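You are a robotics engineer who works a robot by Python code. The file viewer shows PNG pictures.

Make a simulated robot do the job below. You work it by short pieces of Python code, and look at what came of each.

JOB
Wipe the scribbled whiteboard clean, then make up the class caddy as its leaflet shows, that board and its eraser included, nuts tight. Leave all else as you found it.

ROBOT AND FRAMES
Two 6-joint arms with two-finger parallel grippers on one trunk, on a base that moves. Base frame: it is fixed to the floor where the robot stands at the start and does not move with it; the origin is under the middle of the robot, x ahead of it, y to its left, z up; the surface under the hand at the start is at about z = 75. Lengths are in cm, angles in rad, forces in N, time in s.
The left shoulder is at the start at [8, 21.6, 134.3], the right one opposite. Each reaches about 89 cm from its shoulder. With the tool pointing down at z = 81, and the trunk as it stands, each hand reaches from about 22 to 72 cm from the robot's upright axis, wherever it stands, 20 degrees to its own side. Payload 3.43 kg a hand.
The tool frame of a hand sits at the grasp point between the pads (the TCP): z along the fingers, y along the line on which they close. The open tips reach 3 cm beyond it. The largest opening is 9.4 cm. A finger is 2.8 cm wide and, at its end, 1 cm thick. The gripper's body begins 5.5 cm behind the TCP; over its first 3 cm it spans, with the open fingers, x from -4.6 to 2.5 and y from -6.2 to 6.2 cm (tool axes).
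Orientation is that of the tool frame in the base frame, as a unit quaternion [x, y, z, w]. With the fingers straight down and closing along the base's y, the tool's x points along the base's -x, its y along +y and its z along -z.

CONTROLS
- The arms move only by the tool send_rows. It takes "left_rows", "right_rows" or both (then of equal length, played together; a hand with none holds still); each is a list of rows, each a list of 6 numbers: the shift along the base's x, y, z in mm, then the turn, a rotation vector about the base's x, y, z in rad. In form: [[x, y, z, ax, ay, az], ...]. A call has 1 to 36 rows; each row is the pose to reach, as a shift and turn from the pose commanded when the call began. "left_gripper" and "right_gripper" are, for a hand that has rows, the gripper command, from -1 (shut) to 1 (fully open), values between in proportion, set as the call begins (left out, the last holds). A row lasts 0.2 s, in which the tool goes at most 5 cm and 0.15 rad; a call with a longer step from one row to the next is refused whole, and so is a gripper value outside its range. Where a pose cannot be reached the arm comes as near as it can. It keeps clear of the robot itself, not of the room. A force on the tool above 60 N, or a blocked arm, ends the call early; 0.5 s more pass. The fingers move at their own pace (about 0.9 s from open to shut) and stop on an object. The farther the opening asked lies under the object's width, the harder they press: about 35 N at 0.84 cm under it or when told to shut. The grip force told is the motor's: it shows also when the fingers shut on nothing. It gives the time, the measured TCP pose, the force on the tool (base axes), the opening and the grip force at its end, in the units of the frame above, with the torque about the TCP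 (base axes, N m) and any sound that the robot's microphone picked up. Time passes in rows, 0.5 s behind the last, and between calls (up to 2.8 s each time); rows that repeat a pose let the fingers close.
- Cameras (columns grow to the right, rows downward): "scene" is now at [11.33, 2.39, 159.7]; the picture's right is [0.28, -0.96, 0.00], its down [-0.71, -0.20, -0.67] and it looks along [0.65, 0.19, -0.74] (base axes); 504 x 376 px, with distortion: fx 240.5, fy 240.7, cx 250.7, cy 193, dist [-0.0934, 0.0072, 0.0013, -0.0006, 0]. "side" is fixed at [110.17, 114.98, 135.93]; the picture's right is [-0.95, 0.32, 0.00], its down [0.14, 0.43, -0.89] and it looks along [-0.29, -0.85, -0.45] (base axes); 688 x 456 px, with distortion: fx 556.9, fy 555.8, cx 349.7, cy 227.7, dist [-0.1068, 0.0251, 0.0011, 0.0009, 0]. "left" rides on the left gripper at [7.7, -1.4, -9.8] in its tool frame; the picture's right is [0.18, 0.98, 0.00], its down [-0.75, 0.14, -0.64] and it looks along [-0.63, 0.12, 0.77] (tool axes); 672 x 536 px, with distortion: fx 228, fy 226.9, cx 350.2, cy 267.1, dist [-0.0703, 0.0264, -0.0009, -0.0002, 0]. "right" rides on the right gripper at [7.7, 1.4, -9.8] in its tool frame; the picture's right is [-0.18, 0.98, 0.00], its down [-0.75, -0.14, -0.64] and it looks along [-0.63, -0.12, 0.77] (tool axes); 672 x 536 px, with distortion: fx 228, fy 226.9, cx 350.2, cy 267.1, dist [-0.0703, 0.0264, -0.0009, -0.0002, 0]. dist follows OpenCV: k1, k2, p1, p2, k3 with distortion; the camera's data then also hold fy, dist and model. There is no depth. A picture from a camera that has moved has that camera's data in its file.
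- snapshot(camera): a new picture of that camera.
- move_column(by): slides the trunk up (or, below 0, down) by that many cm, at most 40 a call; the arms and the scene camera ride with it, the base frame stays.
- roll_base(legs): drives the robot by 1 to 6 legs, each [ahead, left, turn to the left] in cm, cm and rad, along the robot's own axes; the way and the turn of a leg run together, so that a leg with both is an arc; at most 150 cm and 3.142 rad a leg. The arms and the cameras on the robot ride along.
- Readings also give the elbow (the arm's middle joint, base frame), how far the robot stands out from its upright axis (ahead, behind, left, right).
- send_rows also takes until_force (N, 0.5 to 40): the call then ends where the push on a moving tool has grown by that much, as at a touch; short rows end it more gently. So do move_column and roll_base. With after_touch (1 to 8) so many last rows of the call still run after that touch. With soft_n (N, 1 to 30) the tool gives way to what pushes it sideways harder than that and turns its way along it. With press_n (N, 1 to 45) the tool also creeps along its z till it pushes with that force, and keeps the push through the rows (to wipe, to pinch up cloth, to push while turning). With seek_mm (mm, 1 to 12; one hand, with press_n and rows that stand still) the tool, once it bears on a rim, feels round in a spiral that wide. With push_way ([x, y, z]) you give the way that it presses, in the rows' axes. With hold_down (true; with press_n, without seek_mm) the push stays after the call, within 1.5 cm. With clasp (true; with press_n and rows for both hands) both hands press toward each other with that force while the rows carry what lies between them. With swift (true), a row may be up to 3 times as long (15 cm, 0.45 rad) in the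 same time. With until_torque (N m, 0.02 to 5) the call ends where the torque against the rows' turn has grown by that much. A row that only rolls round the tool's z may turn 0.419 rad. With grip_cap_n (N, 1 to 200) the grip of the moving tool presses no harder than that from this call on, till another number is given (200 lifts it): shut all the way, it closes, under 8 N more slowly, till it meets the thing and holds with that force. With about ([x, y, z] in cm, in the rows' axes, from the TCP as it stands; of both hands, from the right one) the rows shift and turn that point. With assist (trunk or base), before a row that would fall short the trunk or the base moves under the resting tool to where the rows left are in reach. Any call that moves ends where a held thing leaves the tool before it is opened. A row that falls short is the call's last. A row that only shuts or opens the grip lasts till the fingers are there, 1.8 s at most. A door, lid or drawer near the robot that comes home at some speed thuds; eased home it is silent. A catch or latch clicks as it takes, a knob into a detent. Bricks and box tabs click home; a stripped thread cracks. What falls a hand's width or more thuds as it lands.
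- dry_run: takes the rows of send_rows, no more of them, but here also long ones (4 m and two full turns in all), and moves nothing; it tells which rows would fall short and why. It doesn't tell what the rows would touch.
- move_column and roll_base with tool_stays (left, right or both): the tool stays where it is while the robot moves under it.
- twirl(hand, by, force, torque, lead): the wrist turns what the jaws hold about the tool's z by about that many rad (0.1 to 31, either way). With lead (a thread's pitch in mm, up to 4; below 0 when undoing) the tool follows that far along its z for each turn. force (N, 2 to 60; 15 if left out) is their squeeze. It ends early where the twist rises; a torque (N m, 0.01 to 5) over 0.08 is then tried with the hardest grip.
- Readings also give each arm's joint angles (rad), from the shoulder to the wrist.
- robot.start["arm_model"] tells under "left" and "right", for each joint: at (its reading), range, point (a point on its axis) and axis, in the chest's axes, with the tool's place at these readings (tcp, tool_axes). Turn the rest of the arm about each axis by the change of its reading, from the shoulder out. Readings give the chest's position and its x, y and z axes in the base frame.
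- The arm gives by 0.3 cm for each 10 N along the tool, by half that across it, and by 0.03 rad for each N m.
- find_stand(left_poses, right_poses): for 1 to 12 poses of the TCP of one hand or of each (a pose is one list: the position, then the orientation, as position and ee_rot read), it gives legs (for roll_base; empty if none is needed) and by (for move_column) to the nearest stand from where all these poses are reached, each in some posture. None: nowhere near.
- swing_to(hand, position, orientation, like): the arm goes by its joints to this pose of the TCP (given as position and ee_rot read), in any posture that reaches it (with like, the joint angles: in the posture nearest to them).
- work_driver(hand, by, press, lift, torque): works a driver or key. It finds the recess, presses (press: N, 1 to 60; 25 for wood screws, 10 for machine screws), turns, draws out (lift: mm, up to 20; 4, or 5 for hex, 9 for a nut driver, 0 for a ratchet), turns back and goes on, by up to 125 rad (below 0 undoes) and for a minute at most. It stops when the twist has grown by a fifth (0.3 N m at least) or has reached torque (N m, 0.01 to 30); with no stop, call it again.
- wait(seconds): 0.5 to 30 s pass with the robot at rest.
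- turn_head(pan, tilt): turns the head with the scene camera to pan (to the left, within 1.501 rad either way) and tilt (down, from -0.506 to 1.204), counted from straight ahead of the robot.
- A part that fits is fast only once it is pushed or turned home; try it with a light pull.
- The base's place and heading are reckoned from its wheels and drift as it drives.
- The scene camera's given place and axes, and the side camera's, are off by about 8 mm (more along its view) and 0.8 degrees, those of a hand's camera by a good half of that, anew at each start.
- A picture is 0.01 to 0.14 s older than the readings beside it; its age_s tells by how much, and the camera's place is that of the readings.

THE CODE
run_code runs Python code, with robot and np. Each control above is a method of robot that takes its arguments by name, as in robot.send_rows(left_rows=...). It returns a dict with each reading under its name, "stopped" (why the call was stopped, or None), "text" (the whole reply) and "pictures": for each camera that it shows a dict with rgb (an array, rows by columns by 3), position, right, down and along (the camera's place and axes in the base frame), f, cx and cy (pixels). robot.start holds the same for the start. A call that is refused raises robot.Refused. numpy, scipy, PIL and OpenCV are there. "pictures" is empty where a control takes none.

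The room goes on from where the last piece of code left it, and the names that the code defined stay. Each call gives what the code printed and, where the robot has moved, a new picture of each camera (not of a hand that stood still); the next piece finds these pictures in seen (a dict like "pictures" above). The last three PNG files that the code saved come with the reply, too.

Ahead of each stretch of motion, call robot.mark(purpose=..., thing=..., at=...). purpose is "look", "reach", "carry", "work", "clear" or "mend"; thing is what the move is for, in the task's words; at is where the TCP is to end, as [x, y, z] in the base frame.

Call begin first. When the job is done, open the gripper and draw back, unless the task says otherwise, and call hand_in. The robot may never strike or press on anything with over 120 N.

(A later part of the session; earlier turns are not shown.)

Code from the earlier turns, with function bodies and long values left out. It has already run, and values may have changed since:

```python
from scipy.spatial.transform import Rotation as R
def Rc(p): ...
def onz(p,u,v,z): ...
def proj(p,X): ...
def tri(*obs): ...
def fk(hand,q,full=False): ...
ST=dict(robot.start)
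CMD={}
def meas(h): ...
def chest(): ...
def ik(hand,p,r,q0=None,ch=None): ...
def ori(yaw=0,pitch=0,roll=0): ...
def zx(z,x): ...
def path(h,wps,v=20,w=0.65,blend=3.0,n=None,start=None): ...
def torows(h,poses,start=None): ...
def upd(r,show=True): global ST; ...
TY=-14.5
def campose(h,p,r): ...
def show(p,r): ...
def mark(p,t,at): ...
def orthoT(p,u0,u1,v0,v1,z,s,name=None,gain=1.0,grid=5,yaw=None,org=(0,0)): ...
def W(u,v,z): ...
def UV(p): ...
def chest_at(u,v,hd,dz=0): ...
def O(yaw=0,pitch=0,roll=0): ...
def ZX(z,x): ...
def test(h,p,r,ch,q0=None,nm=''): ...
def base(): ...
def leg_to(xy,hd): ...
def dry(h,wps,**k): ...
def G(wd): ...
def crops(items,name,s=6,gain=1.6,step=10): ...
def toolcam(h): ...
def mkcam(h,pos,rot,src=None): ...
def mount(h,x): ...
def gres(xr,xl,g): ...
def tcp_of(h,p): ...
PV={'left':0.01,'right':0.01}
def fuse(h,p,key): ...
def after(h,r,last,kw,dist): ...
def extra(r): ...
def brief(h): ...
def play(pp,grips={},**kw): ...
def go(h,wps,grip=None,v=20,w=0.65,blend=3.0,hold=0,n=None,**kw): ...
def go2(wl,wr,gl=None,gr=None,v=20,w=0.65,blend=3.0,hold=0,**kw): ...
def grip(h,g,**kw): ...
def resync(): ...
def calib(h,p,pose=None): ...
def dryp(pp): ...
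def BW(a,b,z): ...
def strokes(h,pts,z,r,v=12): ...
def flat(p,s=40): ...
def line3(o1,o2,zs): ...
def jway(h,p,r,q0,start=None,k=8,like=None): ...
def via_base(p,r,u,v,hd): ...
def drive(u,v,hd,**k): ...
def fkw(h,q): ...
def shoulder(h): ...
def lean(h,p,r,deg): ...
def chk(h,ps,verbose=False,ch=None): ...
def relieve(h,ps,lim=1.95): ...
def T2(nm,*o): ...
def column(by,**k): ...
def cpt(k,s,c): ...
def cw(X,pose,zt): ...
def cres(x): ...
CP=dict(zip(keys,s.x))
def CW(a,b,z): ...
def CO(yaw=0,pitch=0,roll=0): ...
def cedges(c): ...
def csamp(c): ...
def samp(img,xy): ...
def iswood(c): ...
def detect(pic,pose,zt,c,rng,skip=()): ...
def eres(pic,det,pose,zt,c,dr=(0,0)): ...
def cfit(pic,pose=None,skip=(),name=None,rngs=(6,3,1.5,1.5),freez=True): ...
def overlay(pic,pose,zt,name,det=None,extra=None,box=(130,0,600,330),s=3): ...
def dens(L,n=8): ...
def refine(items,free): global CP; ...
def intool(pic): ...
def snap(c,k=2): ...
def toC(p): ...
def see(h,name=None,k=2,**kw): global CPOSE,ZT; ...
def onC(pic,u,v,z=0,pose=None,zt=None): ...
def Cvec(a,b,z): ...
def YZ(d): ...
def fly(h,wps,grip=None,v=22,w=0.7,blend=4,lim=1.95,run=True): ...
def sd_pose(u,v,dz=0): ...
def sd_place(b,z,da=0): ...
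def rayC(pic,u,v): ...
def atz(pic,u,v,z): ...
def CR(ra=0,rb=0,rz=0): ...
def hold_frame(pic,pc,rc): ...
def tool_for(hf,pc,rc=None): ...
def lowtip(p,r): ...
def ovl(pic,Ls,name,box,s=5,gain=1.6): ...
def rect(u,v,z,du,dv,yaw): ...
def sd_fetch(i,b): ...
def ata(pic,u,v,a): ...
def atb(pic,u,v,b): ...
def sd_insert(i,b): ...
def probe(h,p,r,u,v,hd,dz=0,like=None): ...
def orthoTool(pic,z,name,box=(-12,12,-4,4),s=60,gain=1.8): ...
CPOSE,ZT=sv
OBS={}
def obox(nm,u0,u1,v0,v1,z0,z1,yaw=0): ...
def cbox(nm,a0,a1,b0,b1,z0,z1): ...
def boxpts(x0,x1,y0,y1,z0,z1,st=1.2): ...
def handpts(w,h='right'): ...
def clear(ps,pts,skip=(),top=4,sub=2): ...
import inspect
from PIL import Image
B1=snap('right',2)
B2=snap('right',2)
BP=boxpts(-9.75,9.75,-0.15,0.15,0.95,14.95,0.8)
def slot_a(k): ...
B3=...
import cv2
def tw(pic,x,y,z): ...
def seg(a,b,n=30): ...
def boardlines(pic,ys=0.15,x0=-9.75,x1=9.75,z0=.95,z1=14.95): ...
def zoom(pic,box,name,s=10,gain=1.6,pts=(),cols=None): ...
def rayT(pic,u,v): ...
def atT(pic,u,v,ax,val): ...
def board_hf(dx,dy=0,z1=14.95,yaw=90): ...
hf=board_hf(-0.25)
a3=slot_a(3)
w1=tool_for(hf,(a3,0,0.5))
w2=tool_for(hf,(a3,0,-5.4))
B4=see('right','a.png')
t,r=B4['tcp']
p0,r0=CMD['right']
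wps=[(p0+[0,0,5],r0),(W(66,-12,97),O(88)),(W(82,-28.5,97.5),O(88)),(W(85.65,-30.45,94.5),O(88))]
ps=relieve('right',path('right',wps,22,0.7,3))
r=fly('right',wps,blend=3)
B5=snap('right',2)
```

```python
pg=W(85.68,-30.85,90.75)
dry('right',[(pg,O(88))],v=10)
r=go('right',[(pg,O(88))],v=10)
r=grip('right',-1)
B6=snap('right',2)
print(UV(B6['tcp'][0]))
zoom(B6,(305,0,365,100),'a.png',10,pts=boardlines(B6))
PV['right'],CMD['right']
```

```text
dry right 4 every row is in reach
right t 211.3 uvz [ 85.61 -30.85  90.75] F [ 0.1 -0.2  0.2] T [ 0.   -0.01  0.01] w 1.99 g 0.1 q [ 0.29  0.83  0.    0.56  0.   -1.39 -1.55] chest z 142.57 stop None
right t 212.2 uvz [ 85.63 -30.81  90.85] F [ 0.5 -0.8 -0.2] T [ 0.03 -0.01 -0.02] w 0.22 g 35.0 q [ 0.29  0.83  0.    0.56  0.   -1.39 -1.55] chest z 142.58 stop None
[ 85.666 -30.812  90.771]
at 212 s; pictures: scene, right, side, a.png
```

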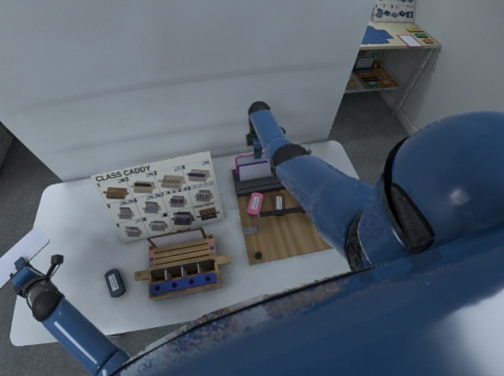

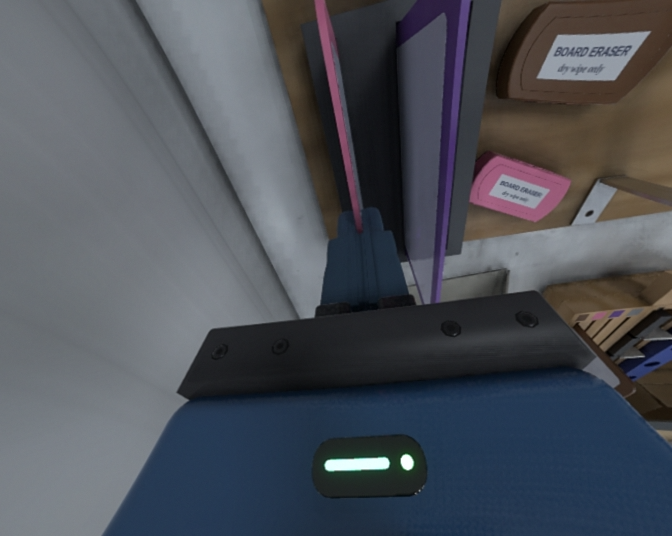

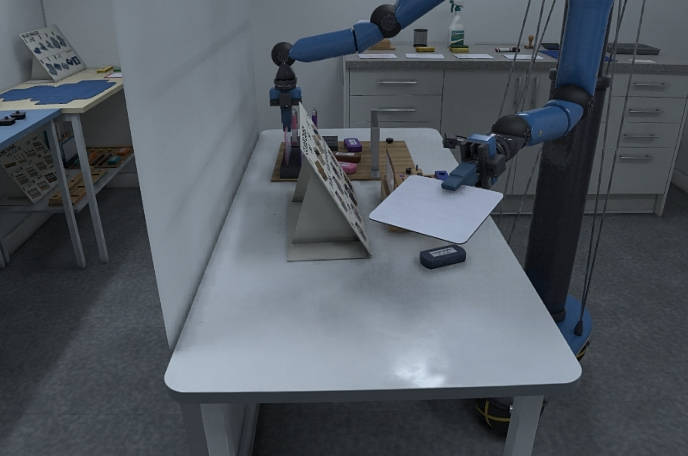

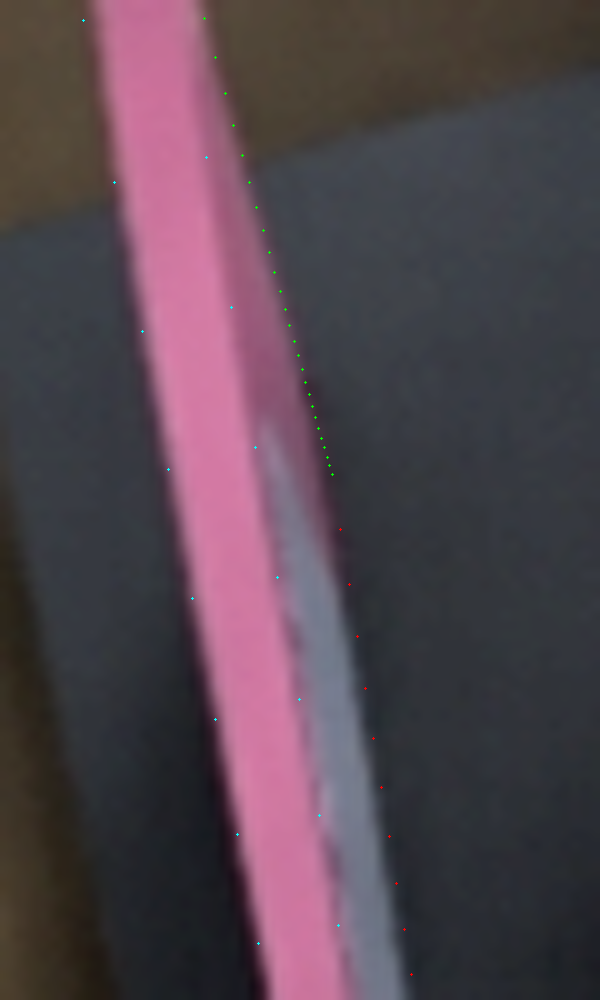

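```python
del OBS['b_pink']
b=base(); bu,bv=UV(np.r_[b[:2],0])[:2]; hd=np.degrees(b[2])-TY; print(bu,bv,hd)
for nm,p,r_ in [('purple',W(81.2,-30.7,90.75),O(88)),('slot2 low',CW(slot_a(2),0,9.9),CO(90)),('slot2 high',CW(slot_a(2)-1,0,25.6),CO(90)),('mid high',W(64,-18,106.5),CO(90)),('slot1 high',CW(slot_a(1)-1,0,25.6),CO(90))]:
    print(nm); probe('right',p,r_,bu,bv,hd,8)
probe('left',CW(slot_a(0),0,16),CO(-90),bu,bv,hd,8); probe('left',CW(slot_a(0),0,9.5),CO(-90),bu,bv,hd,8)
```

```text
12.27439986857392 -11.596098820998057 16.333464944418633
purple
slot2 low
slot2 high
mid high
slot1 high
at 212 s; pictures: scene, side
```

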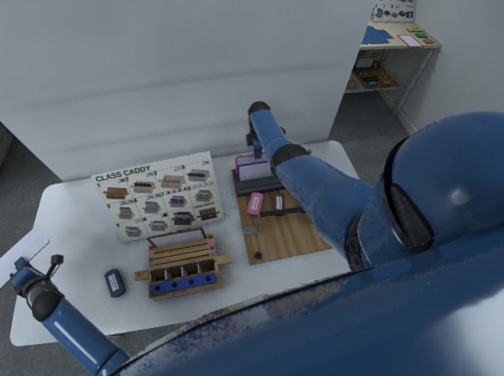

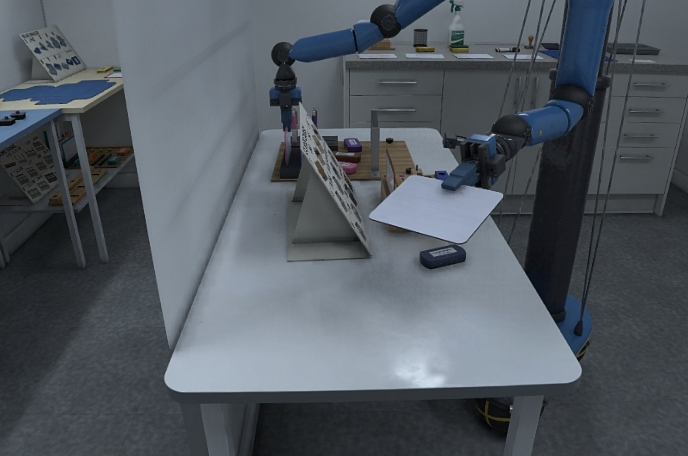

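```python
for nm,p,r_ in [('purple',W(81.2,-30.7,90.75),O(88)),('slot2 low',CW(slot_a(2),0,9.9),CO(90)),('slot2 high',CW(slot_a(2)-1,0,25.6),CO(90)),('mid high',W(64,-18,106.5),CO(90)),('slot1 high',CW(slot_a(1)-1,0,25.6),CO(90))]:
    print(nm,probe('right',p,r_,bu,bv,hd,8))
print(probe('left',CW(slot_a(0),0,16),CO(-90),bu,bv,hd,8)); print(probe('left',CW(slot_a(0),0,9.5),CO(-90),bu,bv,hd,8))
```

```text
purple ok [ 0.29  0.74  0.    0.47  0.   -1.2  -1.54]
slot2 low ok [-0.6   0.33  0.    1.17 -0.   -1.49 -0.66]
slot2 high ok [-0.62  0.33  0.    1.65 -0.   -1.99 -0.65]
mid high IK 0.8
slot1 high ok [-0.66  0.3   0.    1.7  -0.   -2.   -0.61]
IK 5.5
IK 5.6
at 212 s; pictures: scene, side
```

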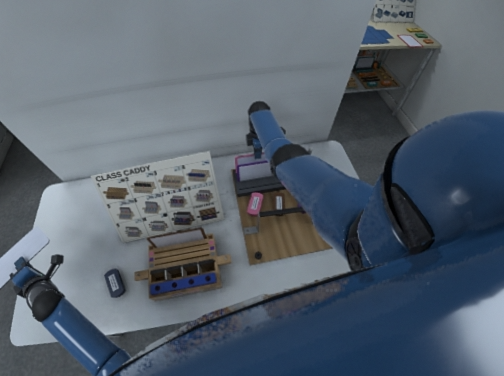

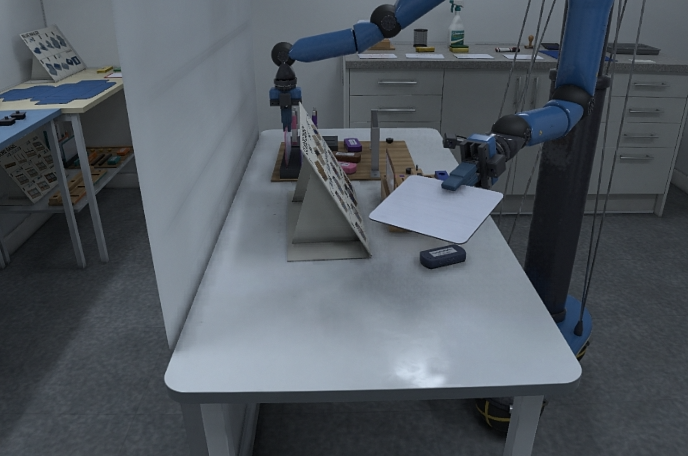

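```python
q0=[-0.4,0.3,0,1.5,0,-1.8,-1.3]
print(probe('left',CW(slot_a(0),0,16),CO(-90),bu,bv,hd,7.8,like=q0), probe('left',CW(slot_a(0),0,9.5),CO(-90),bu,bv,hd,7.8,like=q0))
a2=slot_a(2)
mark('carry','pink board',CW(a2,0,10))
column(7.8)
p0,r0=CMD['right']
tgt=CW(a2,0,14.95+1.3)
wps=[(np.r_[p0[:2],107.3],r0),(W(73,-28.5,107.3),O(88)),(W(62,-10,107),CO(90)),(CW(a2-1.3,-2,26.2),CO(90)),(CW(a2-1.3,0,23),CO(90)),(CW(a2-0.2,0,17.6),CO(90)),(tgt,CO(90))]
ps=relieve('right',path('right',wps,20,0.7,2.5))
clear(ps[:-2],BP,top=6); clear(ps,handpts(0.3))
print([UV(p).round(1).tolist() for p,r in ps]); dryp({'right':ps})
```

```text
NO row 12, 13, 14, 15, 16, 17, 18, 19, 20, 21, 22, 23, 24 (row 12: joint 6 at its end (1 is at the shoulder); short by 1.0 cm and 3.1 NO row 12, 13, 14, 15, 16, 17, 18, 19, 20, 21, 22, 23, 24 (row 12: joint 6 at its end (1 is at the shoulder); short by 1.0 cm and 3.1
left t 213.7 uvz [ 51.85  48.86 108.05] F [-0.8 -0.6 -0.5] T [-0.07  0.01 -0.02] w 0.63 g 35.8 q [ 0.5  -0.06  0.    1.72 -0.02 -0.34  1.52] chest z 150.38 stop None
right t 213.7 uvz [ 85.57 -30.86  98.64] F [-0.6  0.6 -0.4] T [-0.02  0.    0.01] w 0.18 g 35.2 q [ 0.29  0.82  0.    0.57  0.   -1.39 -1.55] chest z 150.38 stop None
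lean [0. 0. 0. 0. 0. 2. 4. 6. 8. 8. 8. 8. 8. 8. 8. 6. 3. 1. 0. 0.]
clear [('s_brown', (1.61, 15)), ('leaflet', (1.88, 7)), ('b_purple', (2.44, 4)), ('caddy', (4.81, 17)), ('m_pink', (6.05, 1)), ('hlegL', (6.23, 11))]
clear [('s_brown', (4.27, 19)), ('b_purple', (7.35, 0)), ('wall', (8.75, 0)), ('leaflet', (11.17, 8))]
[[85.6, -30.8, 99.5], [85.6, -30.8, 102.3], [85.4, -30.8, 105.9], [82.9, -30.3, 107.3], [79.1, -29.6, 107.3], [75.3, -28.9, 107.3], [72.3, -27.1, 107.3], [70.2, -23.9, 107.2], [68.3, -20.5, 107.2], [66.3, -17.2, 107.1], [64.3, -13.9, 107.1], [62.3, -10.6, 107.0], [60.4, -7.2, 107.0], [58.4, -3.9, 107.0], [56.5, -0.6, 107.1], [54.7, 2.7, 106.8], [54.2, 4.9, 104.4], [54.8, 5.5, 100.8], [55.3, 5.5, 98.1], [55.5, 5.4, 97.1]]
dry 20 every row is in reach
at 214 s; pictures: scene, right, left, side
```

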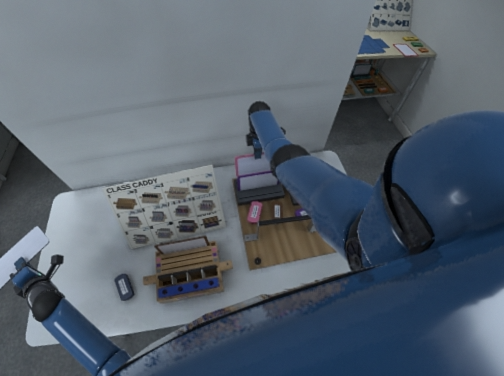

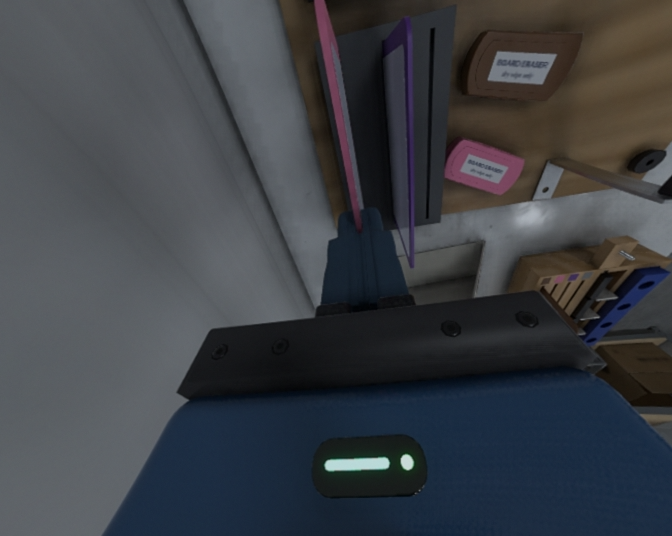

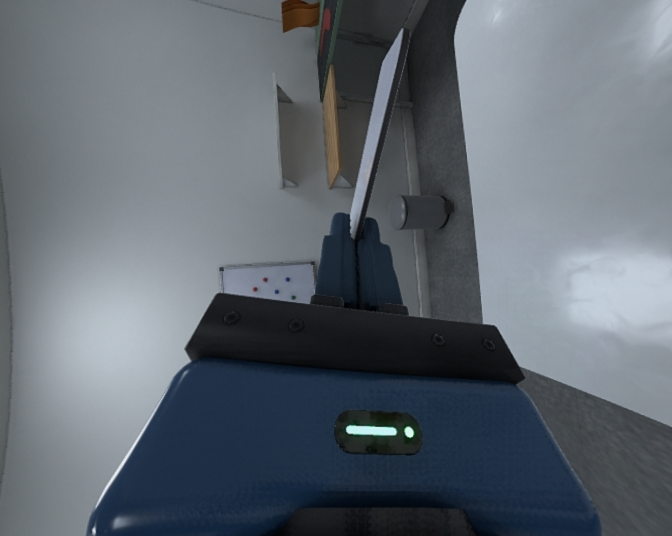

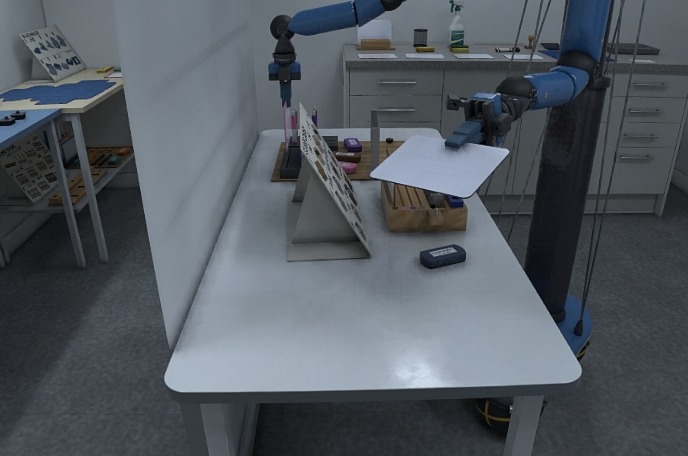

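```python
wps=[(np.r_[p0[:2],107.5],r0),(W(71,-29,107.5),O(88)),(W(61,-10,107.2),CO(90)),(CW(a2-2.0,-2,26.4),CO(90)),(CW(a2-1.8,0,23),CO(90)),(CW(a2-0.2,0,17.6),CO(90)),(tgt,CO(90))]
ps=relieve('right',path('right',wps,20,0.7,2.5))
c1=clear(ps[:-2],BP,top=6)
if c1>1.7 and dryp({'right':ps}):
    r=play({'right':ps})
    B7=see('right','a.png')
    sl=np.r_[seg(CW(a2-.246,-9.92,0),CW(a2-.246,9.92,0),60),seg(CW(a2-.246,-9.92,0),CW(a2+.246,-9.92,0),4)]
    i1=zoom(B7,(305,0,365,100),None,10,pts=boardlines(B7)+[sl]); i2=zoom(B7,(325,130,385,230),None,10,pts=boardlines(B7)+[sl])
    Image.fromarray(np.hstack([i1,i2])).save('b.png')
```

```text
lean [0. 0. 0. 0. 1. 3. 6. 8. 9. 9. 9. 9. 9. 9. 8. 8. 4. 2. 0. 0.]
clear [('s_brown', (1.92, 15)), ('b_purple', (2.64, 4)), ('leaflet', (3.01, 7)), ('caddy', (4.82, 17)), ('hlegL', (5.66, 11)), ('hbar', (5.89, 11))]
dry 20 every row is in reach
right t 218.1 uvz [55.37  5.43 97.34] F [-0.4 -0.2 -1.1] T [0.02 0.04 0.  ] w 0.18 g 35.2 q [-0.6   0.3   0.    1.41 -0.   -1.71 -0.66] chest z 150.39 stop None
caddy [44.611  5.618 -1.057 81.005  0.     0.   ] n 24 inl 23 med 0.08 sd [0.048 0.07  0.389 0.083]
tcp in caddy [10.78  0.08 16.22] rot(deg) [-0.34  0.02 89.68]
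at 218 s; pictures: scene, right, side, a.png, b.png
```

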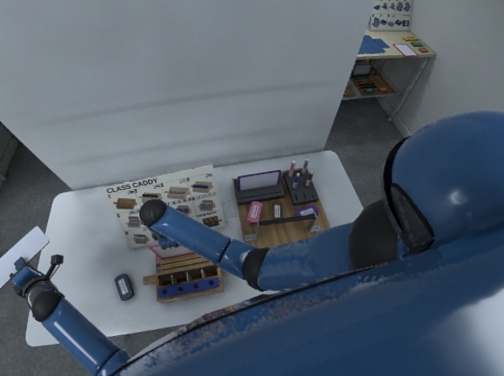

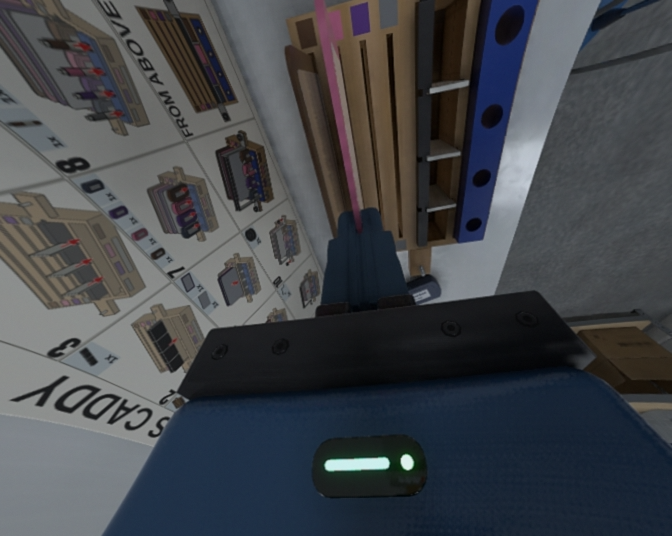

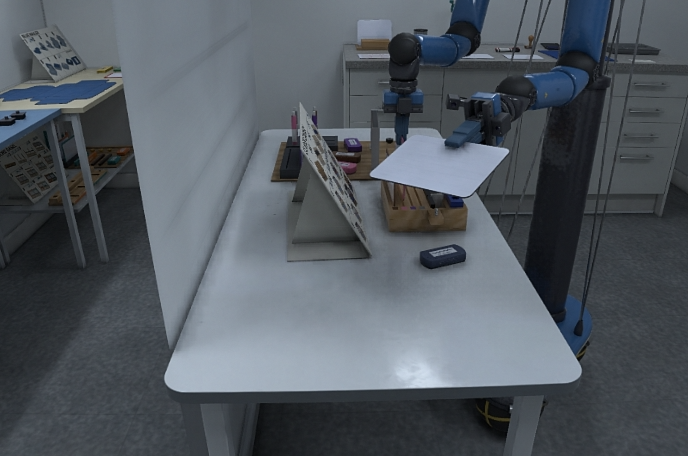

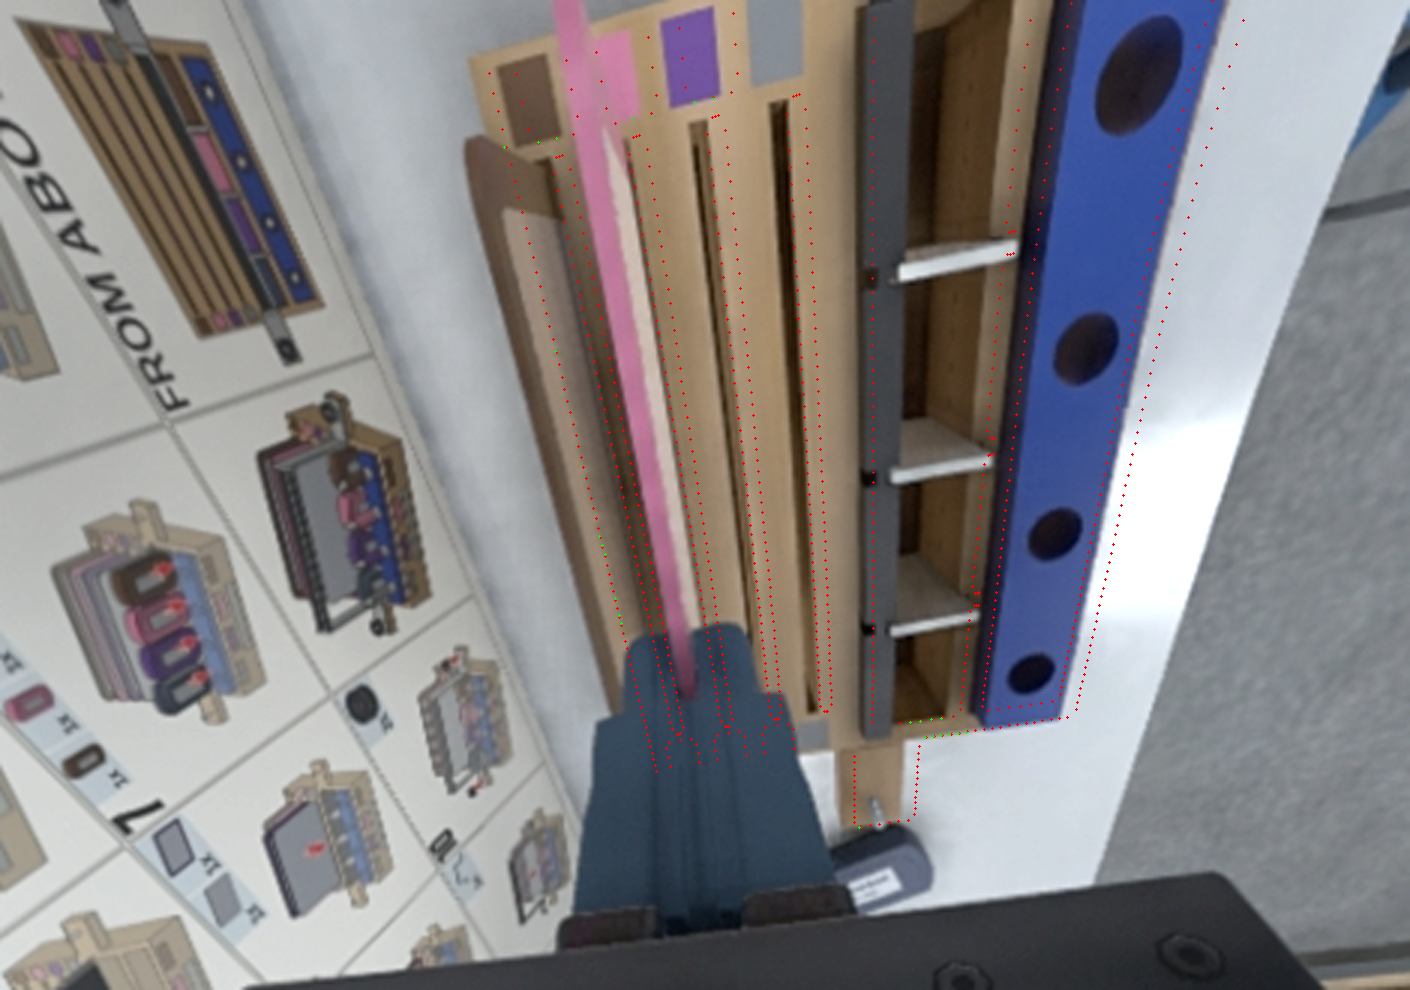

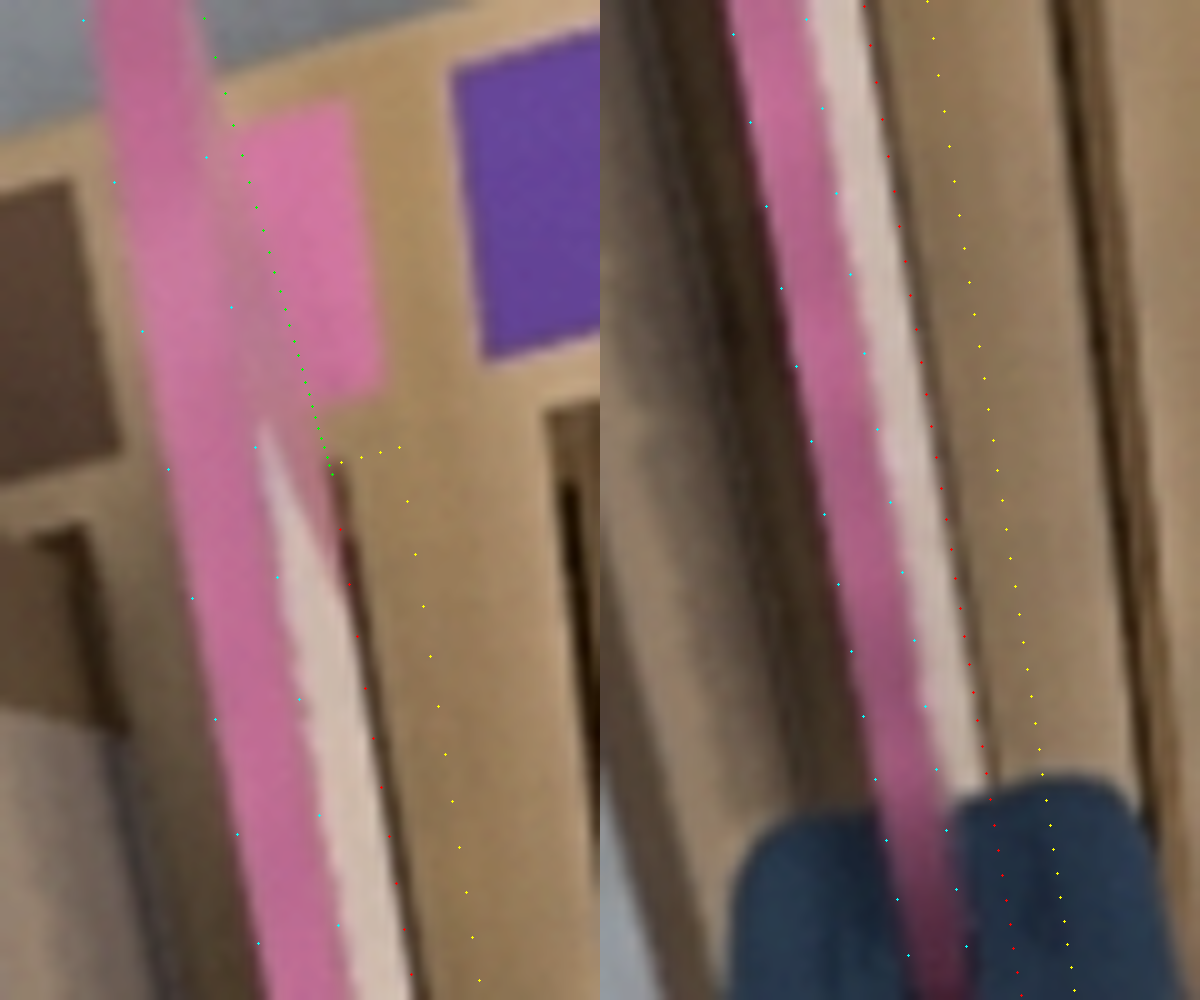

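```python
print(type(CPOSE),CPOSE, ZT)
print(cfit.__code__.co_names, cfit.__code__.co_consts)
CPOSE=type(CPOSE)(np.array([45.16,5.73,-1.38])) if not isinstance(CPOSE,np.ndarray) else np.array([45.16,5.73,-1.38]+list(CPOSE[3:])); ZT=80.93
CPOSE,z=cfit(B7,name='a.png',skip=('mb',),rngs=(2.5,1.5,1.5,1.2)); ZT=float(z)
t,r=B7['tcp']; print(toC(t).round(2),np.degrees(UV((r*CO(0).inv()).as_rotvec())).round(2))
```

```text
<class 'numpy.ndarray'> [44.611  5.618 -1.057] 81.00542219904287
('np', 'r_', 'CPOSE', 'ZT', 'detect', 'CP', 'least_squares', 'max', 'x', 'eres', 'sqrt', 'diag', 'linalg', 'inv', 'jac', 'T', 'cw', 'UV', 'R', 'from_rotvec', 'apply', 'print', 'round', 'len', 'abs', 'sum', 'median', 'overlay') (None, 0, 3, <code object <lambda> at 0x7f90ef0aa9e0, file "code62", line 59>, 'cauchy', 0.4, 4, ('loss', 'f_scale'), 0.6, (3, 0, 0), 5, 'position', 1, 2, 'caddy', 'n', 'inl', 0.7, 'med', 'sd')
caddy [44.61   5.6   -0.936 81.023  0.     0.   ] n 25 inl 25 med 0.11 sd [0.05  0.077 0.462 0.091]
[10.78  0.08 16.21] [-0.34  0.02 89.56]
at 218 s; pictures: a.png
```

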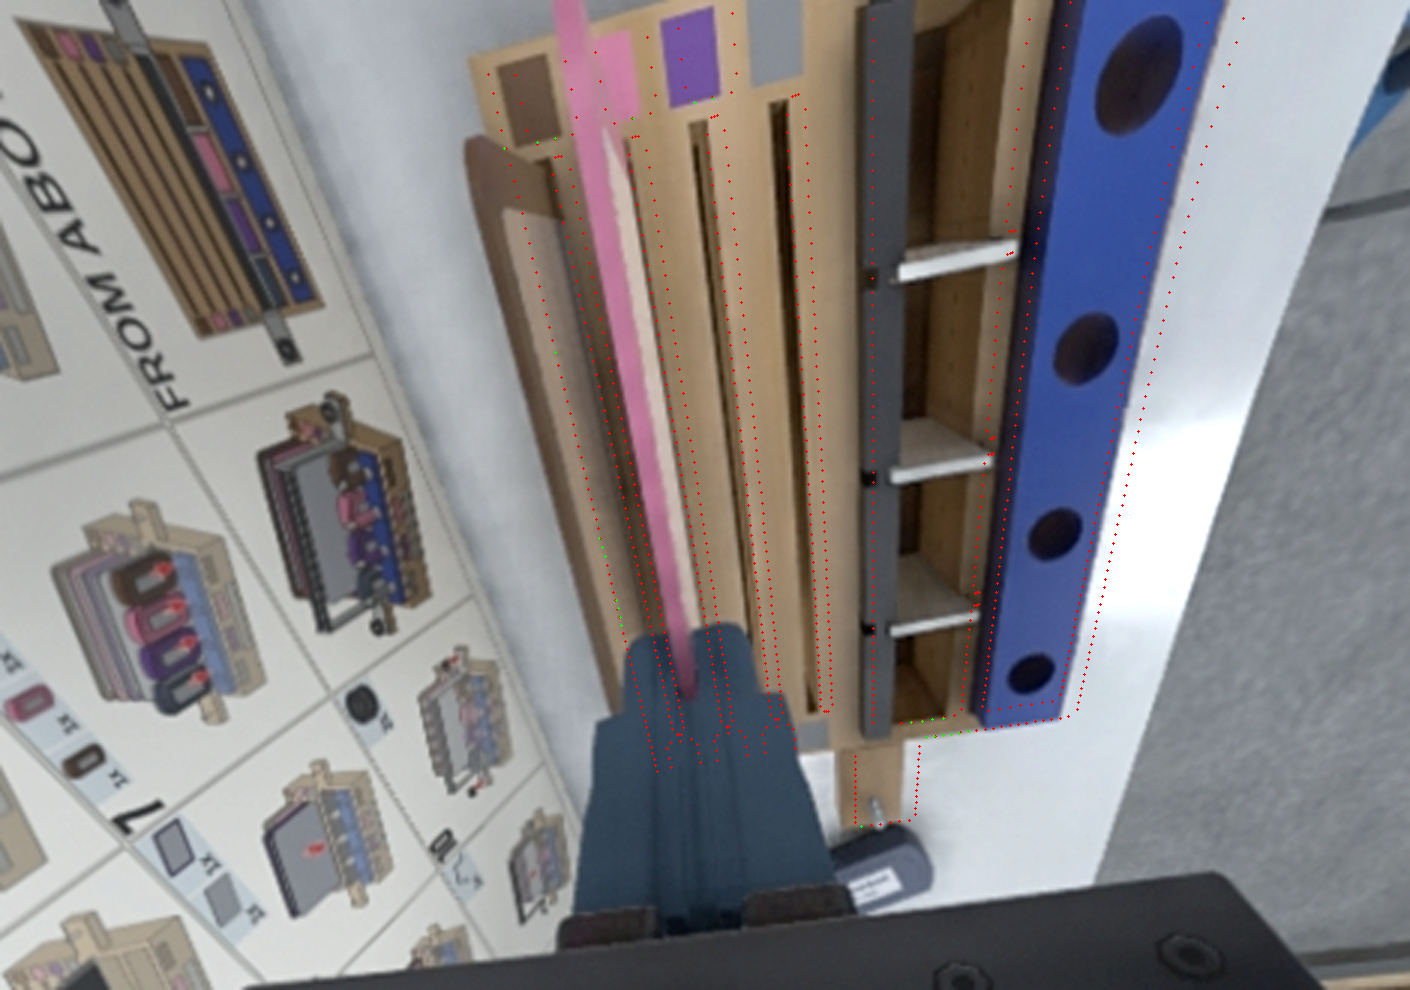

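```python
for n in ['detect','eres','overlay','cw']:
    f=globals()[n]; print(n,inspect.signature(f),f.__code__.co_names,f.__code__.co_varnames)
import dis
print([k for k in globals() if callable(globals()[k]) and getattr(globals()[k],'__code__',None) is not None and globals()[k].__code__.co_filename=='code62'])
dis.dis(cfit)
```

```text
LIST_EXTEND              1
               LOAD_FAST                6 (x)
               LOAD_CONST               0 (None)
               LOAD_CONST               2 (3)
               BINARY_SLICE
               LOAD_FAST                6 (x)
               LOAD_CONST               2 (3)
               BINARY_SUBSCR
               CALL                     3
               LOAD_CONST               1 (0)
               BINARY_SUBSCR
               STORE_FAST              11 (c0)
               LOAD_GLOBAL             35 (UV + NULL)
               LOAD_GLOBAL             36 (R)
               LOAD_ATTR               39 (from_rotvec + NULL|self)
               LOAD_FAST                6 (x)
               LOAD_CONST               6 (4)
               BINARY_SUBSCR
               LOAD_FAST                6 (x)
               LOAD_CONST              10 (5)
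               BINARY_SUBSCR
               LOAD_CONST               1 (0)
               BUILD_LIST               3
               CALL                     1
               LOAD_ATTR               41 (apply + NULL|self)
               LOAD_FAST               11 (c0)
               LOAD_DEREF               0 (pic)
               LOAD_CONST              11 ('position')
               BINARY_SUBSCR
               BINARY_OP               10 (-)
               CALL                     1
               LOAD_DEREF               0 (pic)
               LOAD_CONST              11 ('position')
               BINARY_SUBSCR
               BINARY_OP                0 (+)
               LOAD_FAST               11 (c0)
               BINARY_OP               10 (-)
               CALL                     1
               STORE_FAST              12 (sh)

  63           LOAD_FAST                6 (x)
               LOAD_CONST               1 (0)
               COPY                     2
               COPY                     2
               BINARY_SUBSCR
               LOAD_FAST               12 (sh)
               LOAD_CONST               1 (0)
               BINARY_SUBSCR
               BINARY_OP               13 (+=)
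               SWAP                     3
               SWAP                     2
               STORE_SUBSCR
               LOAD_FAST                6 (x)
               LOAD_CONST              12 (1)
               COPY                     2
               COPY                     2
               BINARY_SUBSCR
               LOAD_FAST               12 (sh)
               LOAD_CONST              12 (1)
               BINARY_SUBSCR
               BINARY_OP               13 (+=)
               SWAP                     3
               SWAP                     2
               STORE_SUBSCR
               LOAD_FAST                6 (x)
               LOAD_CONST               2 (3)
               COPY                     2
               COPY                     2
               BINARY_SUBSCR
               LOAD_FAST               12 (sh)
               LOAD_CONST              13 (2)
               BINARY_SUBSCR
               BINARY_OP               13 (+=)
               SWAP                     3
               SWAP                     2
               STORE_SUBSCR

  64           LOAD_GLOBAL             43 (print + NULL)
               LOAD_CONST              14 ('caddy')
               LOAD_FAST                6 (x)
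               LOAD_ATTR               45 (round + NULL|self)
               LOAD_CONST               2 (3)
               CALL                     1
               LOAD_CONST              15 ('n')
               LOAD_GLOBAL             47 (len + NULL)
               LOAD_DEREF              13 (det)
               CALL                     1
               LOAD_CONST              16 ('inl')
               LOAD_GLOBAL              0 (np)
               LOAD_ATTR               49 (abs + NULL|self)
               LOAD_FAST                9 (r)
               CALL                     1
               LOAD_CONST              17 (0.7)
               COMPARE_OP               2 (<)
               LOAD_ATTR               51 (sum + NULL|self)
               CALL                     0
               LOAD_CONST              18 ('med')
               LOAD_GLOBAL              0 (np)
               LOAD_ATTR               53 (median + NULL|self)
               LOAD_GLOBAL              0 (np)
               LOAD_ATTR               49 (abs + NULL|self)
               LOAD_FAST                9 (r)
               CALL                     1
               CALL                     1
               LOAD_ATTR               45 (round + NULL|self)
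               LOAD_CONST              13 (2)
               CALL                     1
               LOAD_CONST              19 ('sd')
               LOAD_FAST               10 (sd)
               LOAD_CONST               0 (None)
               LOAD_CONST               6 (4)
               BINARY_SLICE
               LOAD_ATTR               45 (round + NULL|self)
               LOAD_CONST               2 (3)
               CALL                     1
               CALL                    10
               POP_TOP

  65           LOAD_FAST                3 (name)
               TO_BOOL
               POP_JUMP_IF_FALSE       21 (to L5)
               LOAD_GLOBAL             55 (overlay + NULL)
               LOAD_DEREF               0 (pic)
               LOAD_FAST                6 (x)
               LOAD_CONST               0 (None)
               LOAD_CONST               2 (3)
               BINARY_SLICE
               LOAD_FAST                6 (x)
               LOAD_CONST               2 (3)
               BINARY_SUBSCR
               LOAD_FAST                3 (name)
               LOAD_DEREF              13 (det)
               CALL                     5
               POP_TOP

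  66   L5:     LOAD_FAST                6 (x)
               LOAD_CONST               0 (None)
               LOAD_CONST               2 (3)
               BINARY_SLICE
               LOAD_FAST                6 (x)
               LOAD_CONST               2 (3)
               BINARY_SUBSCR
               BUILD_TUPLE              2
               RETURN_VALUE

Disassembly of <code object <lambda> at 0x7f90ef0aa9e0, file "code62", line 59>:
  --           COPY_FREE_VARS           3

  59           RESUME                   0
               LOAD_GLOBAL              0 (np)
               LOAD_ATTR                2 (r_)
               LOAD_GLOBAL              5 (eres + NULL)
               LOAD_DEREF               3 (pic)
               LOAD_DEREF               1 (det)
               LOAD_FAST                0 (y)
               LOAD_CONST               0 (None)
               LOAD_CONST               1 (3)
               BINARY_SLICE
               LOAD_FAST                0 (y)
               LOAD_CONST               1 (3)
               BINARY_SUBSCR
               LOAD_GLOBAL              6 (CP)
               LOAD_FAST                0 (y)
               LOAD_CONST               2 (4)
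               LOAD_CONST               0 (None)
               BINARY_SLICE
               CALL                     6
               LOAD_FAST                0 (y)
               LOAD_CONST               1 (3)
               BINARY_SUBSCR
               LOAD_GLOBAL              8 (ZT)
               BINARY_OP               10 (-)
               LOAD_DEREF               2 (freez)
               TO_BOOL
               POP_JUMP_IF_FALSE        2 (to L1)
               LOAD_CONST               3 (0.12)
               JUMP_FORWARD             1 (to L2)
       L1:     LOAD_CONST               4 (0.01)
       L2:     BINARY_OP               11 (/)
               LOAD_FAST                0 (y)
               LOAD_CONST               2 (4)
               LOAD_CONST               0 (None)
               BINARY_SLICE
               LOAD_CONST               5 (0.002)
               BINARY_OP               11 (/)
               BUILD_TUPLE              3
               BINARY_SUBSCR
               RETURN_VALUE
at 218 s; pictures: none, as the robot has not moved
```

```python
from scipy.ndimage import map_coordinates, gaussian_filter
from scipy.optimize import least_squares
def csegs():
    S=[]
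    for k in range(4):
        s=slot_a(k); w=CP['sw']; L=CP['Ls']
        S+=[('s%d'%k,(s-w,-L+.3,0),(s-w,L-.3,0)),('s%d'%k,(s+w,-L+.3,0),(s+w,L-.3,0))]
        for sg in(-1,1):
            S+=[('t',(s-CP['pw'],sg*10.45,0),(s-CP['pw'],sg*11.7,0)),('t',(s+CP['pw'],sg*10.45,0),(s+CP['pw'],sg*11.7,0)),('t',(s-.5,sg*CP['pb0'],0),(s+.5,sg*CP['pb0'],0)),('t',(s-.5,sg*11.9,0),(s+.5,sg*11.9,0))]
    for sg in(-1,1):
        S+=[('side',(5.1,sg*CP['Lo'],0),(13.6,sg*CP['Lo'],0)),('side',(-4.9,sg*CP['Lo'],0),(1.4,sg*CP['Lo'],0)),
            ('ear',(CP['e0'],sg*12.5,0),(CP['e0'],sg*16.9,0)),('ear',(CP['e1'],sg*12.5,0),(CP['e1'],sg*16.9,0)),('ear',(2,sg*CP['Le'],0),(4.5,sg*CP['Le'],0)),
            ('in',(0.2,sg*CP['Li'],0),(2.4,sg*CP['Li'],0))]
    S+=[('ob',(CP['ob'],-12,0),(CP['ob'],12,0)),('of',(CP['of'],-12,0),(CP['of'],12,0)),('mf',(0,-11,0),(0,11,0))]
    return S
OCC={'ldiv':((2.6,3.85),(-11.7,11.7),(0.02,1.1)),'rack':((-4.4,-0.9),(-11.2,11.2),(0.02,1.55))}
for b_ in(-5.69,0,5.69): OCC['sd%.0f'%b_]=((-0.5,3.0),(b_-.3,b_+.3),(-5,1.5))
OCC['brown']=((slot_a(3)-.55,slot_a(3)+.55),(-9.95,9.95),(-1,9.1))
def hitbox(o,X,box):
    lo=np.array([b[0] for b in box]); hi=np.array([b[1] for b in box]); d=X-o; d[np.abs(d)<1e-9]=1e-9
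    t0=(lo-o)/d; t1=(hi-o)/d; tn=np.minimum(t0,t1).max(1); tf=np.maximum(t0,t1).min(1)
    return (tn<tf)&(tf>0)&(tn<1.0)
def cfit2(pic,h=None,held=None,name=None,skip=(),srch=0.8,more=()):
    global CPOSE,ZT
    im=gaussian_filter(np.log(pic['rgb'].astype(float)+12),(0.6,0.6,0))
    P=[];D=[]
    for nm,a,b in csegs()+list(more):
        if nm in skip: continue
        a=np.array(a,float);b=np.array(b,float);n=max(3,int(np.linalg.norm(b-a)/0.35))
        P+=list(np.linspace(a,b,n)); D+=[(b-a)/np.linalg.norm(b-a)]*n
    P=np.array(P);D=np.array(D); o=toC(np.array(pic['position'])); ok=np.ones(len(P),bool)
    for bx in OCC.values(): ok&=~hitbox(o,P.copy(),bx)
    X=np.array([CW(*p) for p in P]); X2=np.array([CW(*p) for p in P+0.2*D])
    if h:
        t,r=pic['tcp']; w=ST[h+'_gripper_width']/2; ot=r.inv().apply(np.array(pic['position'])-t); Xt=r.inv().apply(X-t)
        bxs=[((-1.5,1.5),(w-.1,w+1.65),(-5.5,3.1)),((-1.5,1.5),(-w-1.65,-w+.1),(-5.5,3.1)),((-2.6,2.6),(-4.7,4.7),(-12,-5.3))]+list(held or [])
        for bx in bxs: ok&=~hitbox(ot,Xt.copy(),bx)
    ok&=((X-pic['position'])@np.array(pic['along']))>1
    X=X[ok];X2=X2[ok]; c=CW(4,0,0); ea=CW(5,0,0)-c; eb=CW(4,1,0)-c
    def pr(x,X): return proj(pic,c+R.from_rotvec([0,0,np.radians(x[2])]).apply(X-c)+x[0]*ea+x[1]*eb+[0,0,x[3]])
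    H,Wd=im.shape[:2]; p=pr(np.zeros(4),X); ok=(p[:,0]>6)&(p[:,0]<Wd-7)&(p[:,1]>4)&(p[:,1]<H-7); X=X[ok];X2=X2[ok];p=p[ok]
    d=pr(np.zeros(4),X2)-p; d/=np.linalg.norm(d,axis=1)[:,None]; n=np.c_[-d[:,1],d[:,0]]
    def samp(q): return np.stack([map_coordinates(im[...,k],[q[...,1],q[...,0]],order=1,mode='nearest') for k in range(3)],-1)
    def resp(q,nn): return np.linalg.norm(samp(q+.6*nn)-samp(q-.6*nn),axis=-1)
    g=np.arange(-srch,srch+.01,.05); best=max(((np.minimum(resp(pr([i,j,0,0],X),n),.35).sum(),i,j) for i in g for j in g[::2]))
    x=np.array([best[1],best[2],0,0.])
    for rng in(2,1.5,1.2):
        p=pr(x,X); s=np.arange(-rng-.25,rng+.26,.125); Rr=resp(p[:,None]+s[None,:,None]*n[:,None],n[:,None]); k=Rr.argmax(1)
        m=(k>1)&(k<len(s)-2)&(Rr.max(1)>0.08); q=(p+s[k][:,None]*n)[m]
        f=least_squares(lambda y:np.r_[((pr(y,X[m])-q)*n[m]).sum(1),y[3]/0.25,y[2]/1.5],x,loss='cauchy',f_scale=0.35); x=f.x
    res=f.fun[:-2]; sd=np.sqrt(np.diag(np.linalg.inv(f.jac.T@f.jac)))*0.3
    org=c+R.from_rotvec([0,0,np.radians(x[2])]).apply(CW(0,0,0)-c)+x[0]*ea+x[1]*eb
    CPOSE=np.r_[UV(org)[:2],CPOSE[2]+x[2]]; ZT=ZT+x[3]
    print('caddy',CPOSE.round(2),round(ZT,2),'moved',x.round(2),'n',m.sum(),'of',len(m),'med',np.median(abs(res)).round(2),'sd',sd.round(3))
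    if name:
        p=pr(x,X); x0,y0=np.maximum(p.min(0)-15,0).astype(int); x1,y1=np.minimum(p.max(0)+15,[Wd,H]).astype(int); s=max(1,int(min(1300/(x1-x0),1000/(y1-y0))))
        I=zoom(pic,(x0,y0,x1,y1),None,s)
        for (u,v),mm in zip(p,m): cv2.circle(I,(int(round((u-x0+.5)*s-.5)),int(round((v-y0+.5)*s-.5))),1,(0,255,0) if mm else (255,0,0),-1)
        Image.fromarray(I).save(name)
    if h: t,r=pic['tcp']; print('tcp in caddy',toC(t).round(2),'rot',np.degrees(UV((r*CO(0).inv()).as_rotvec())).round(2))
def see2(h,name=None,k=2,**kw):
    pic=snap(h,k); cfit2(pic,h,name=name,**kw); return pic
HB=[((-10,10),(-.25,.25),(0.8,15.1))]
CPOSE=np.array([45.16,5.73,-1.38]); ZT=80.93
cfit2(B7,'right',HB,'a.png')
```

```text
caddy [45.14  5.67 -1.38] 80.96 moved [-0.02 -0.06  0.    0.03] n 321 of 330 med 0.29 sd [0.004 0.007 0.028 0.019]
tcp in caddy [10.25  0.08 16.27] rot [-0.34  0.02 90.  ]
at 218 s; pictures: a.png
```

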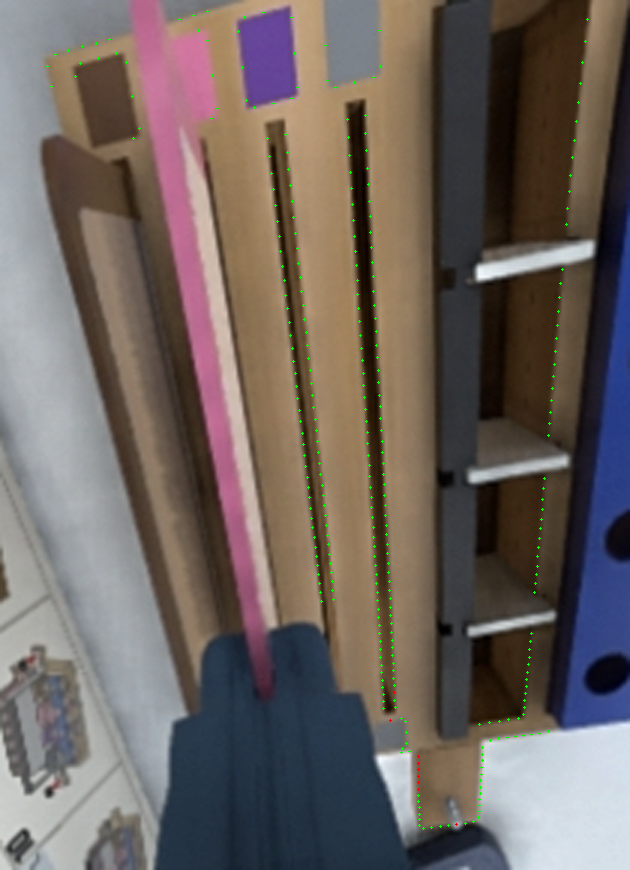

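```python
dx=atT(B7,330.9,42.0,2,2.0)[0]-atT(B3,331.7,50.5,2,2.0)[0]-0.25; print('dx',dx)
hf=board_hf(dx-0.02,-0.01)
t,r=B7['tcp']; print('bottom now',toC(t+r.apply(hf[0])).round(2))
w1=tool_for(hf,(a2,0,0.5)); w2=tool_for(hf,(a2,0,-5.3))
mark('carry','pink board',w2[0])
r=go('right',[w1,w2],v=4,blend=0,until_force=4)
B8=see2('right','a.png',held=HB); t,r=B8['tcp']; print('bottom now',toC(t+r.apply(hf[0])).round(2))
```

```text
dx -0.02188217788185476
bottom now [10.32  0.06  1.32]
right t 221.6 uvz [55.65  5.35 91.05] F [0.7 0.5 0.7] T [-0.04 -0.01 -0.01] w 0.18 g 34.7 q [-0.59  0.32  0.    1.2   0.   -1.52 -0.67] chest z 150.38 stop stopped in row 11 (right hand): the force on the tool changed by as much as was asked; the commanded pose now lies on the row's line, as far along as the tool got
  | stopped in row 11 (right hand): the force on the tool changed by as much as was asked; the commanded pose now lies on the row's line, as far along as the tool got
caddy [45.19  5.67 -1.4 ] 81.01 moved [ 0.05  0.   -0.02  0.05] n 274 of 297 med 0.29 sd [0.004 0.007 0.024 0.014]
tcp in caddy [10.38 -0.06 10.05] rot [ 0.12  0.04 90.06]
bottom now [10.37 -0.   -4.9 ]
at 222 s; pictures: scene, right, side, a.png
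```

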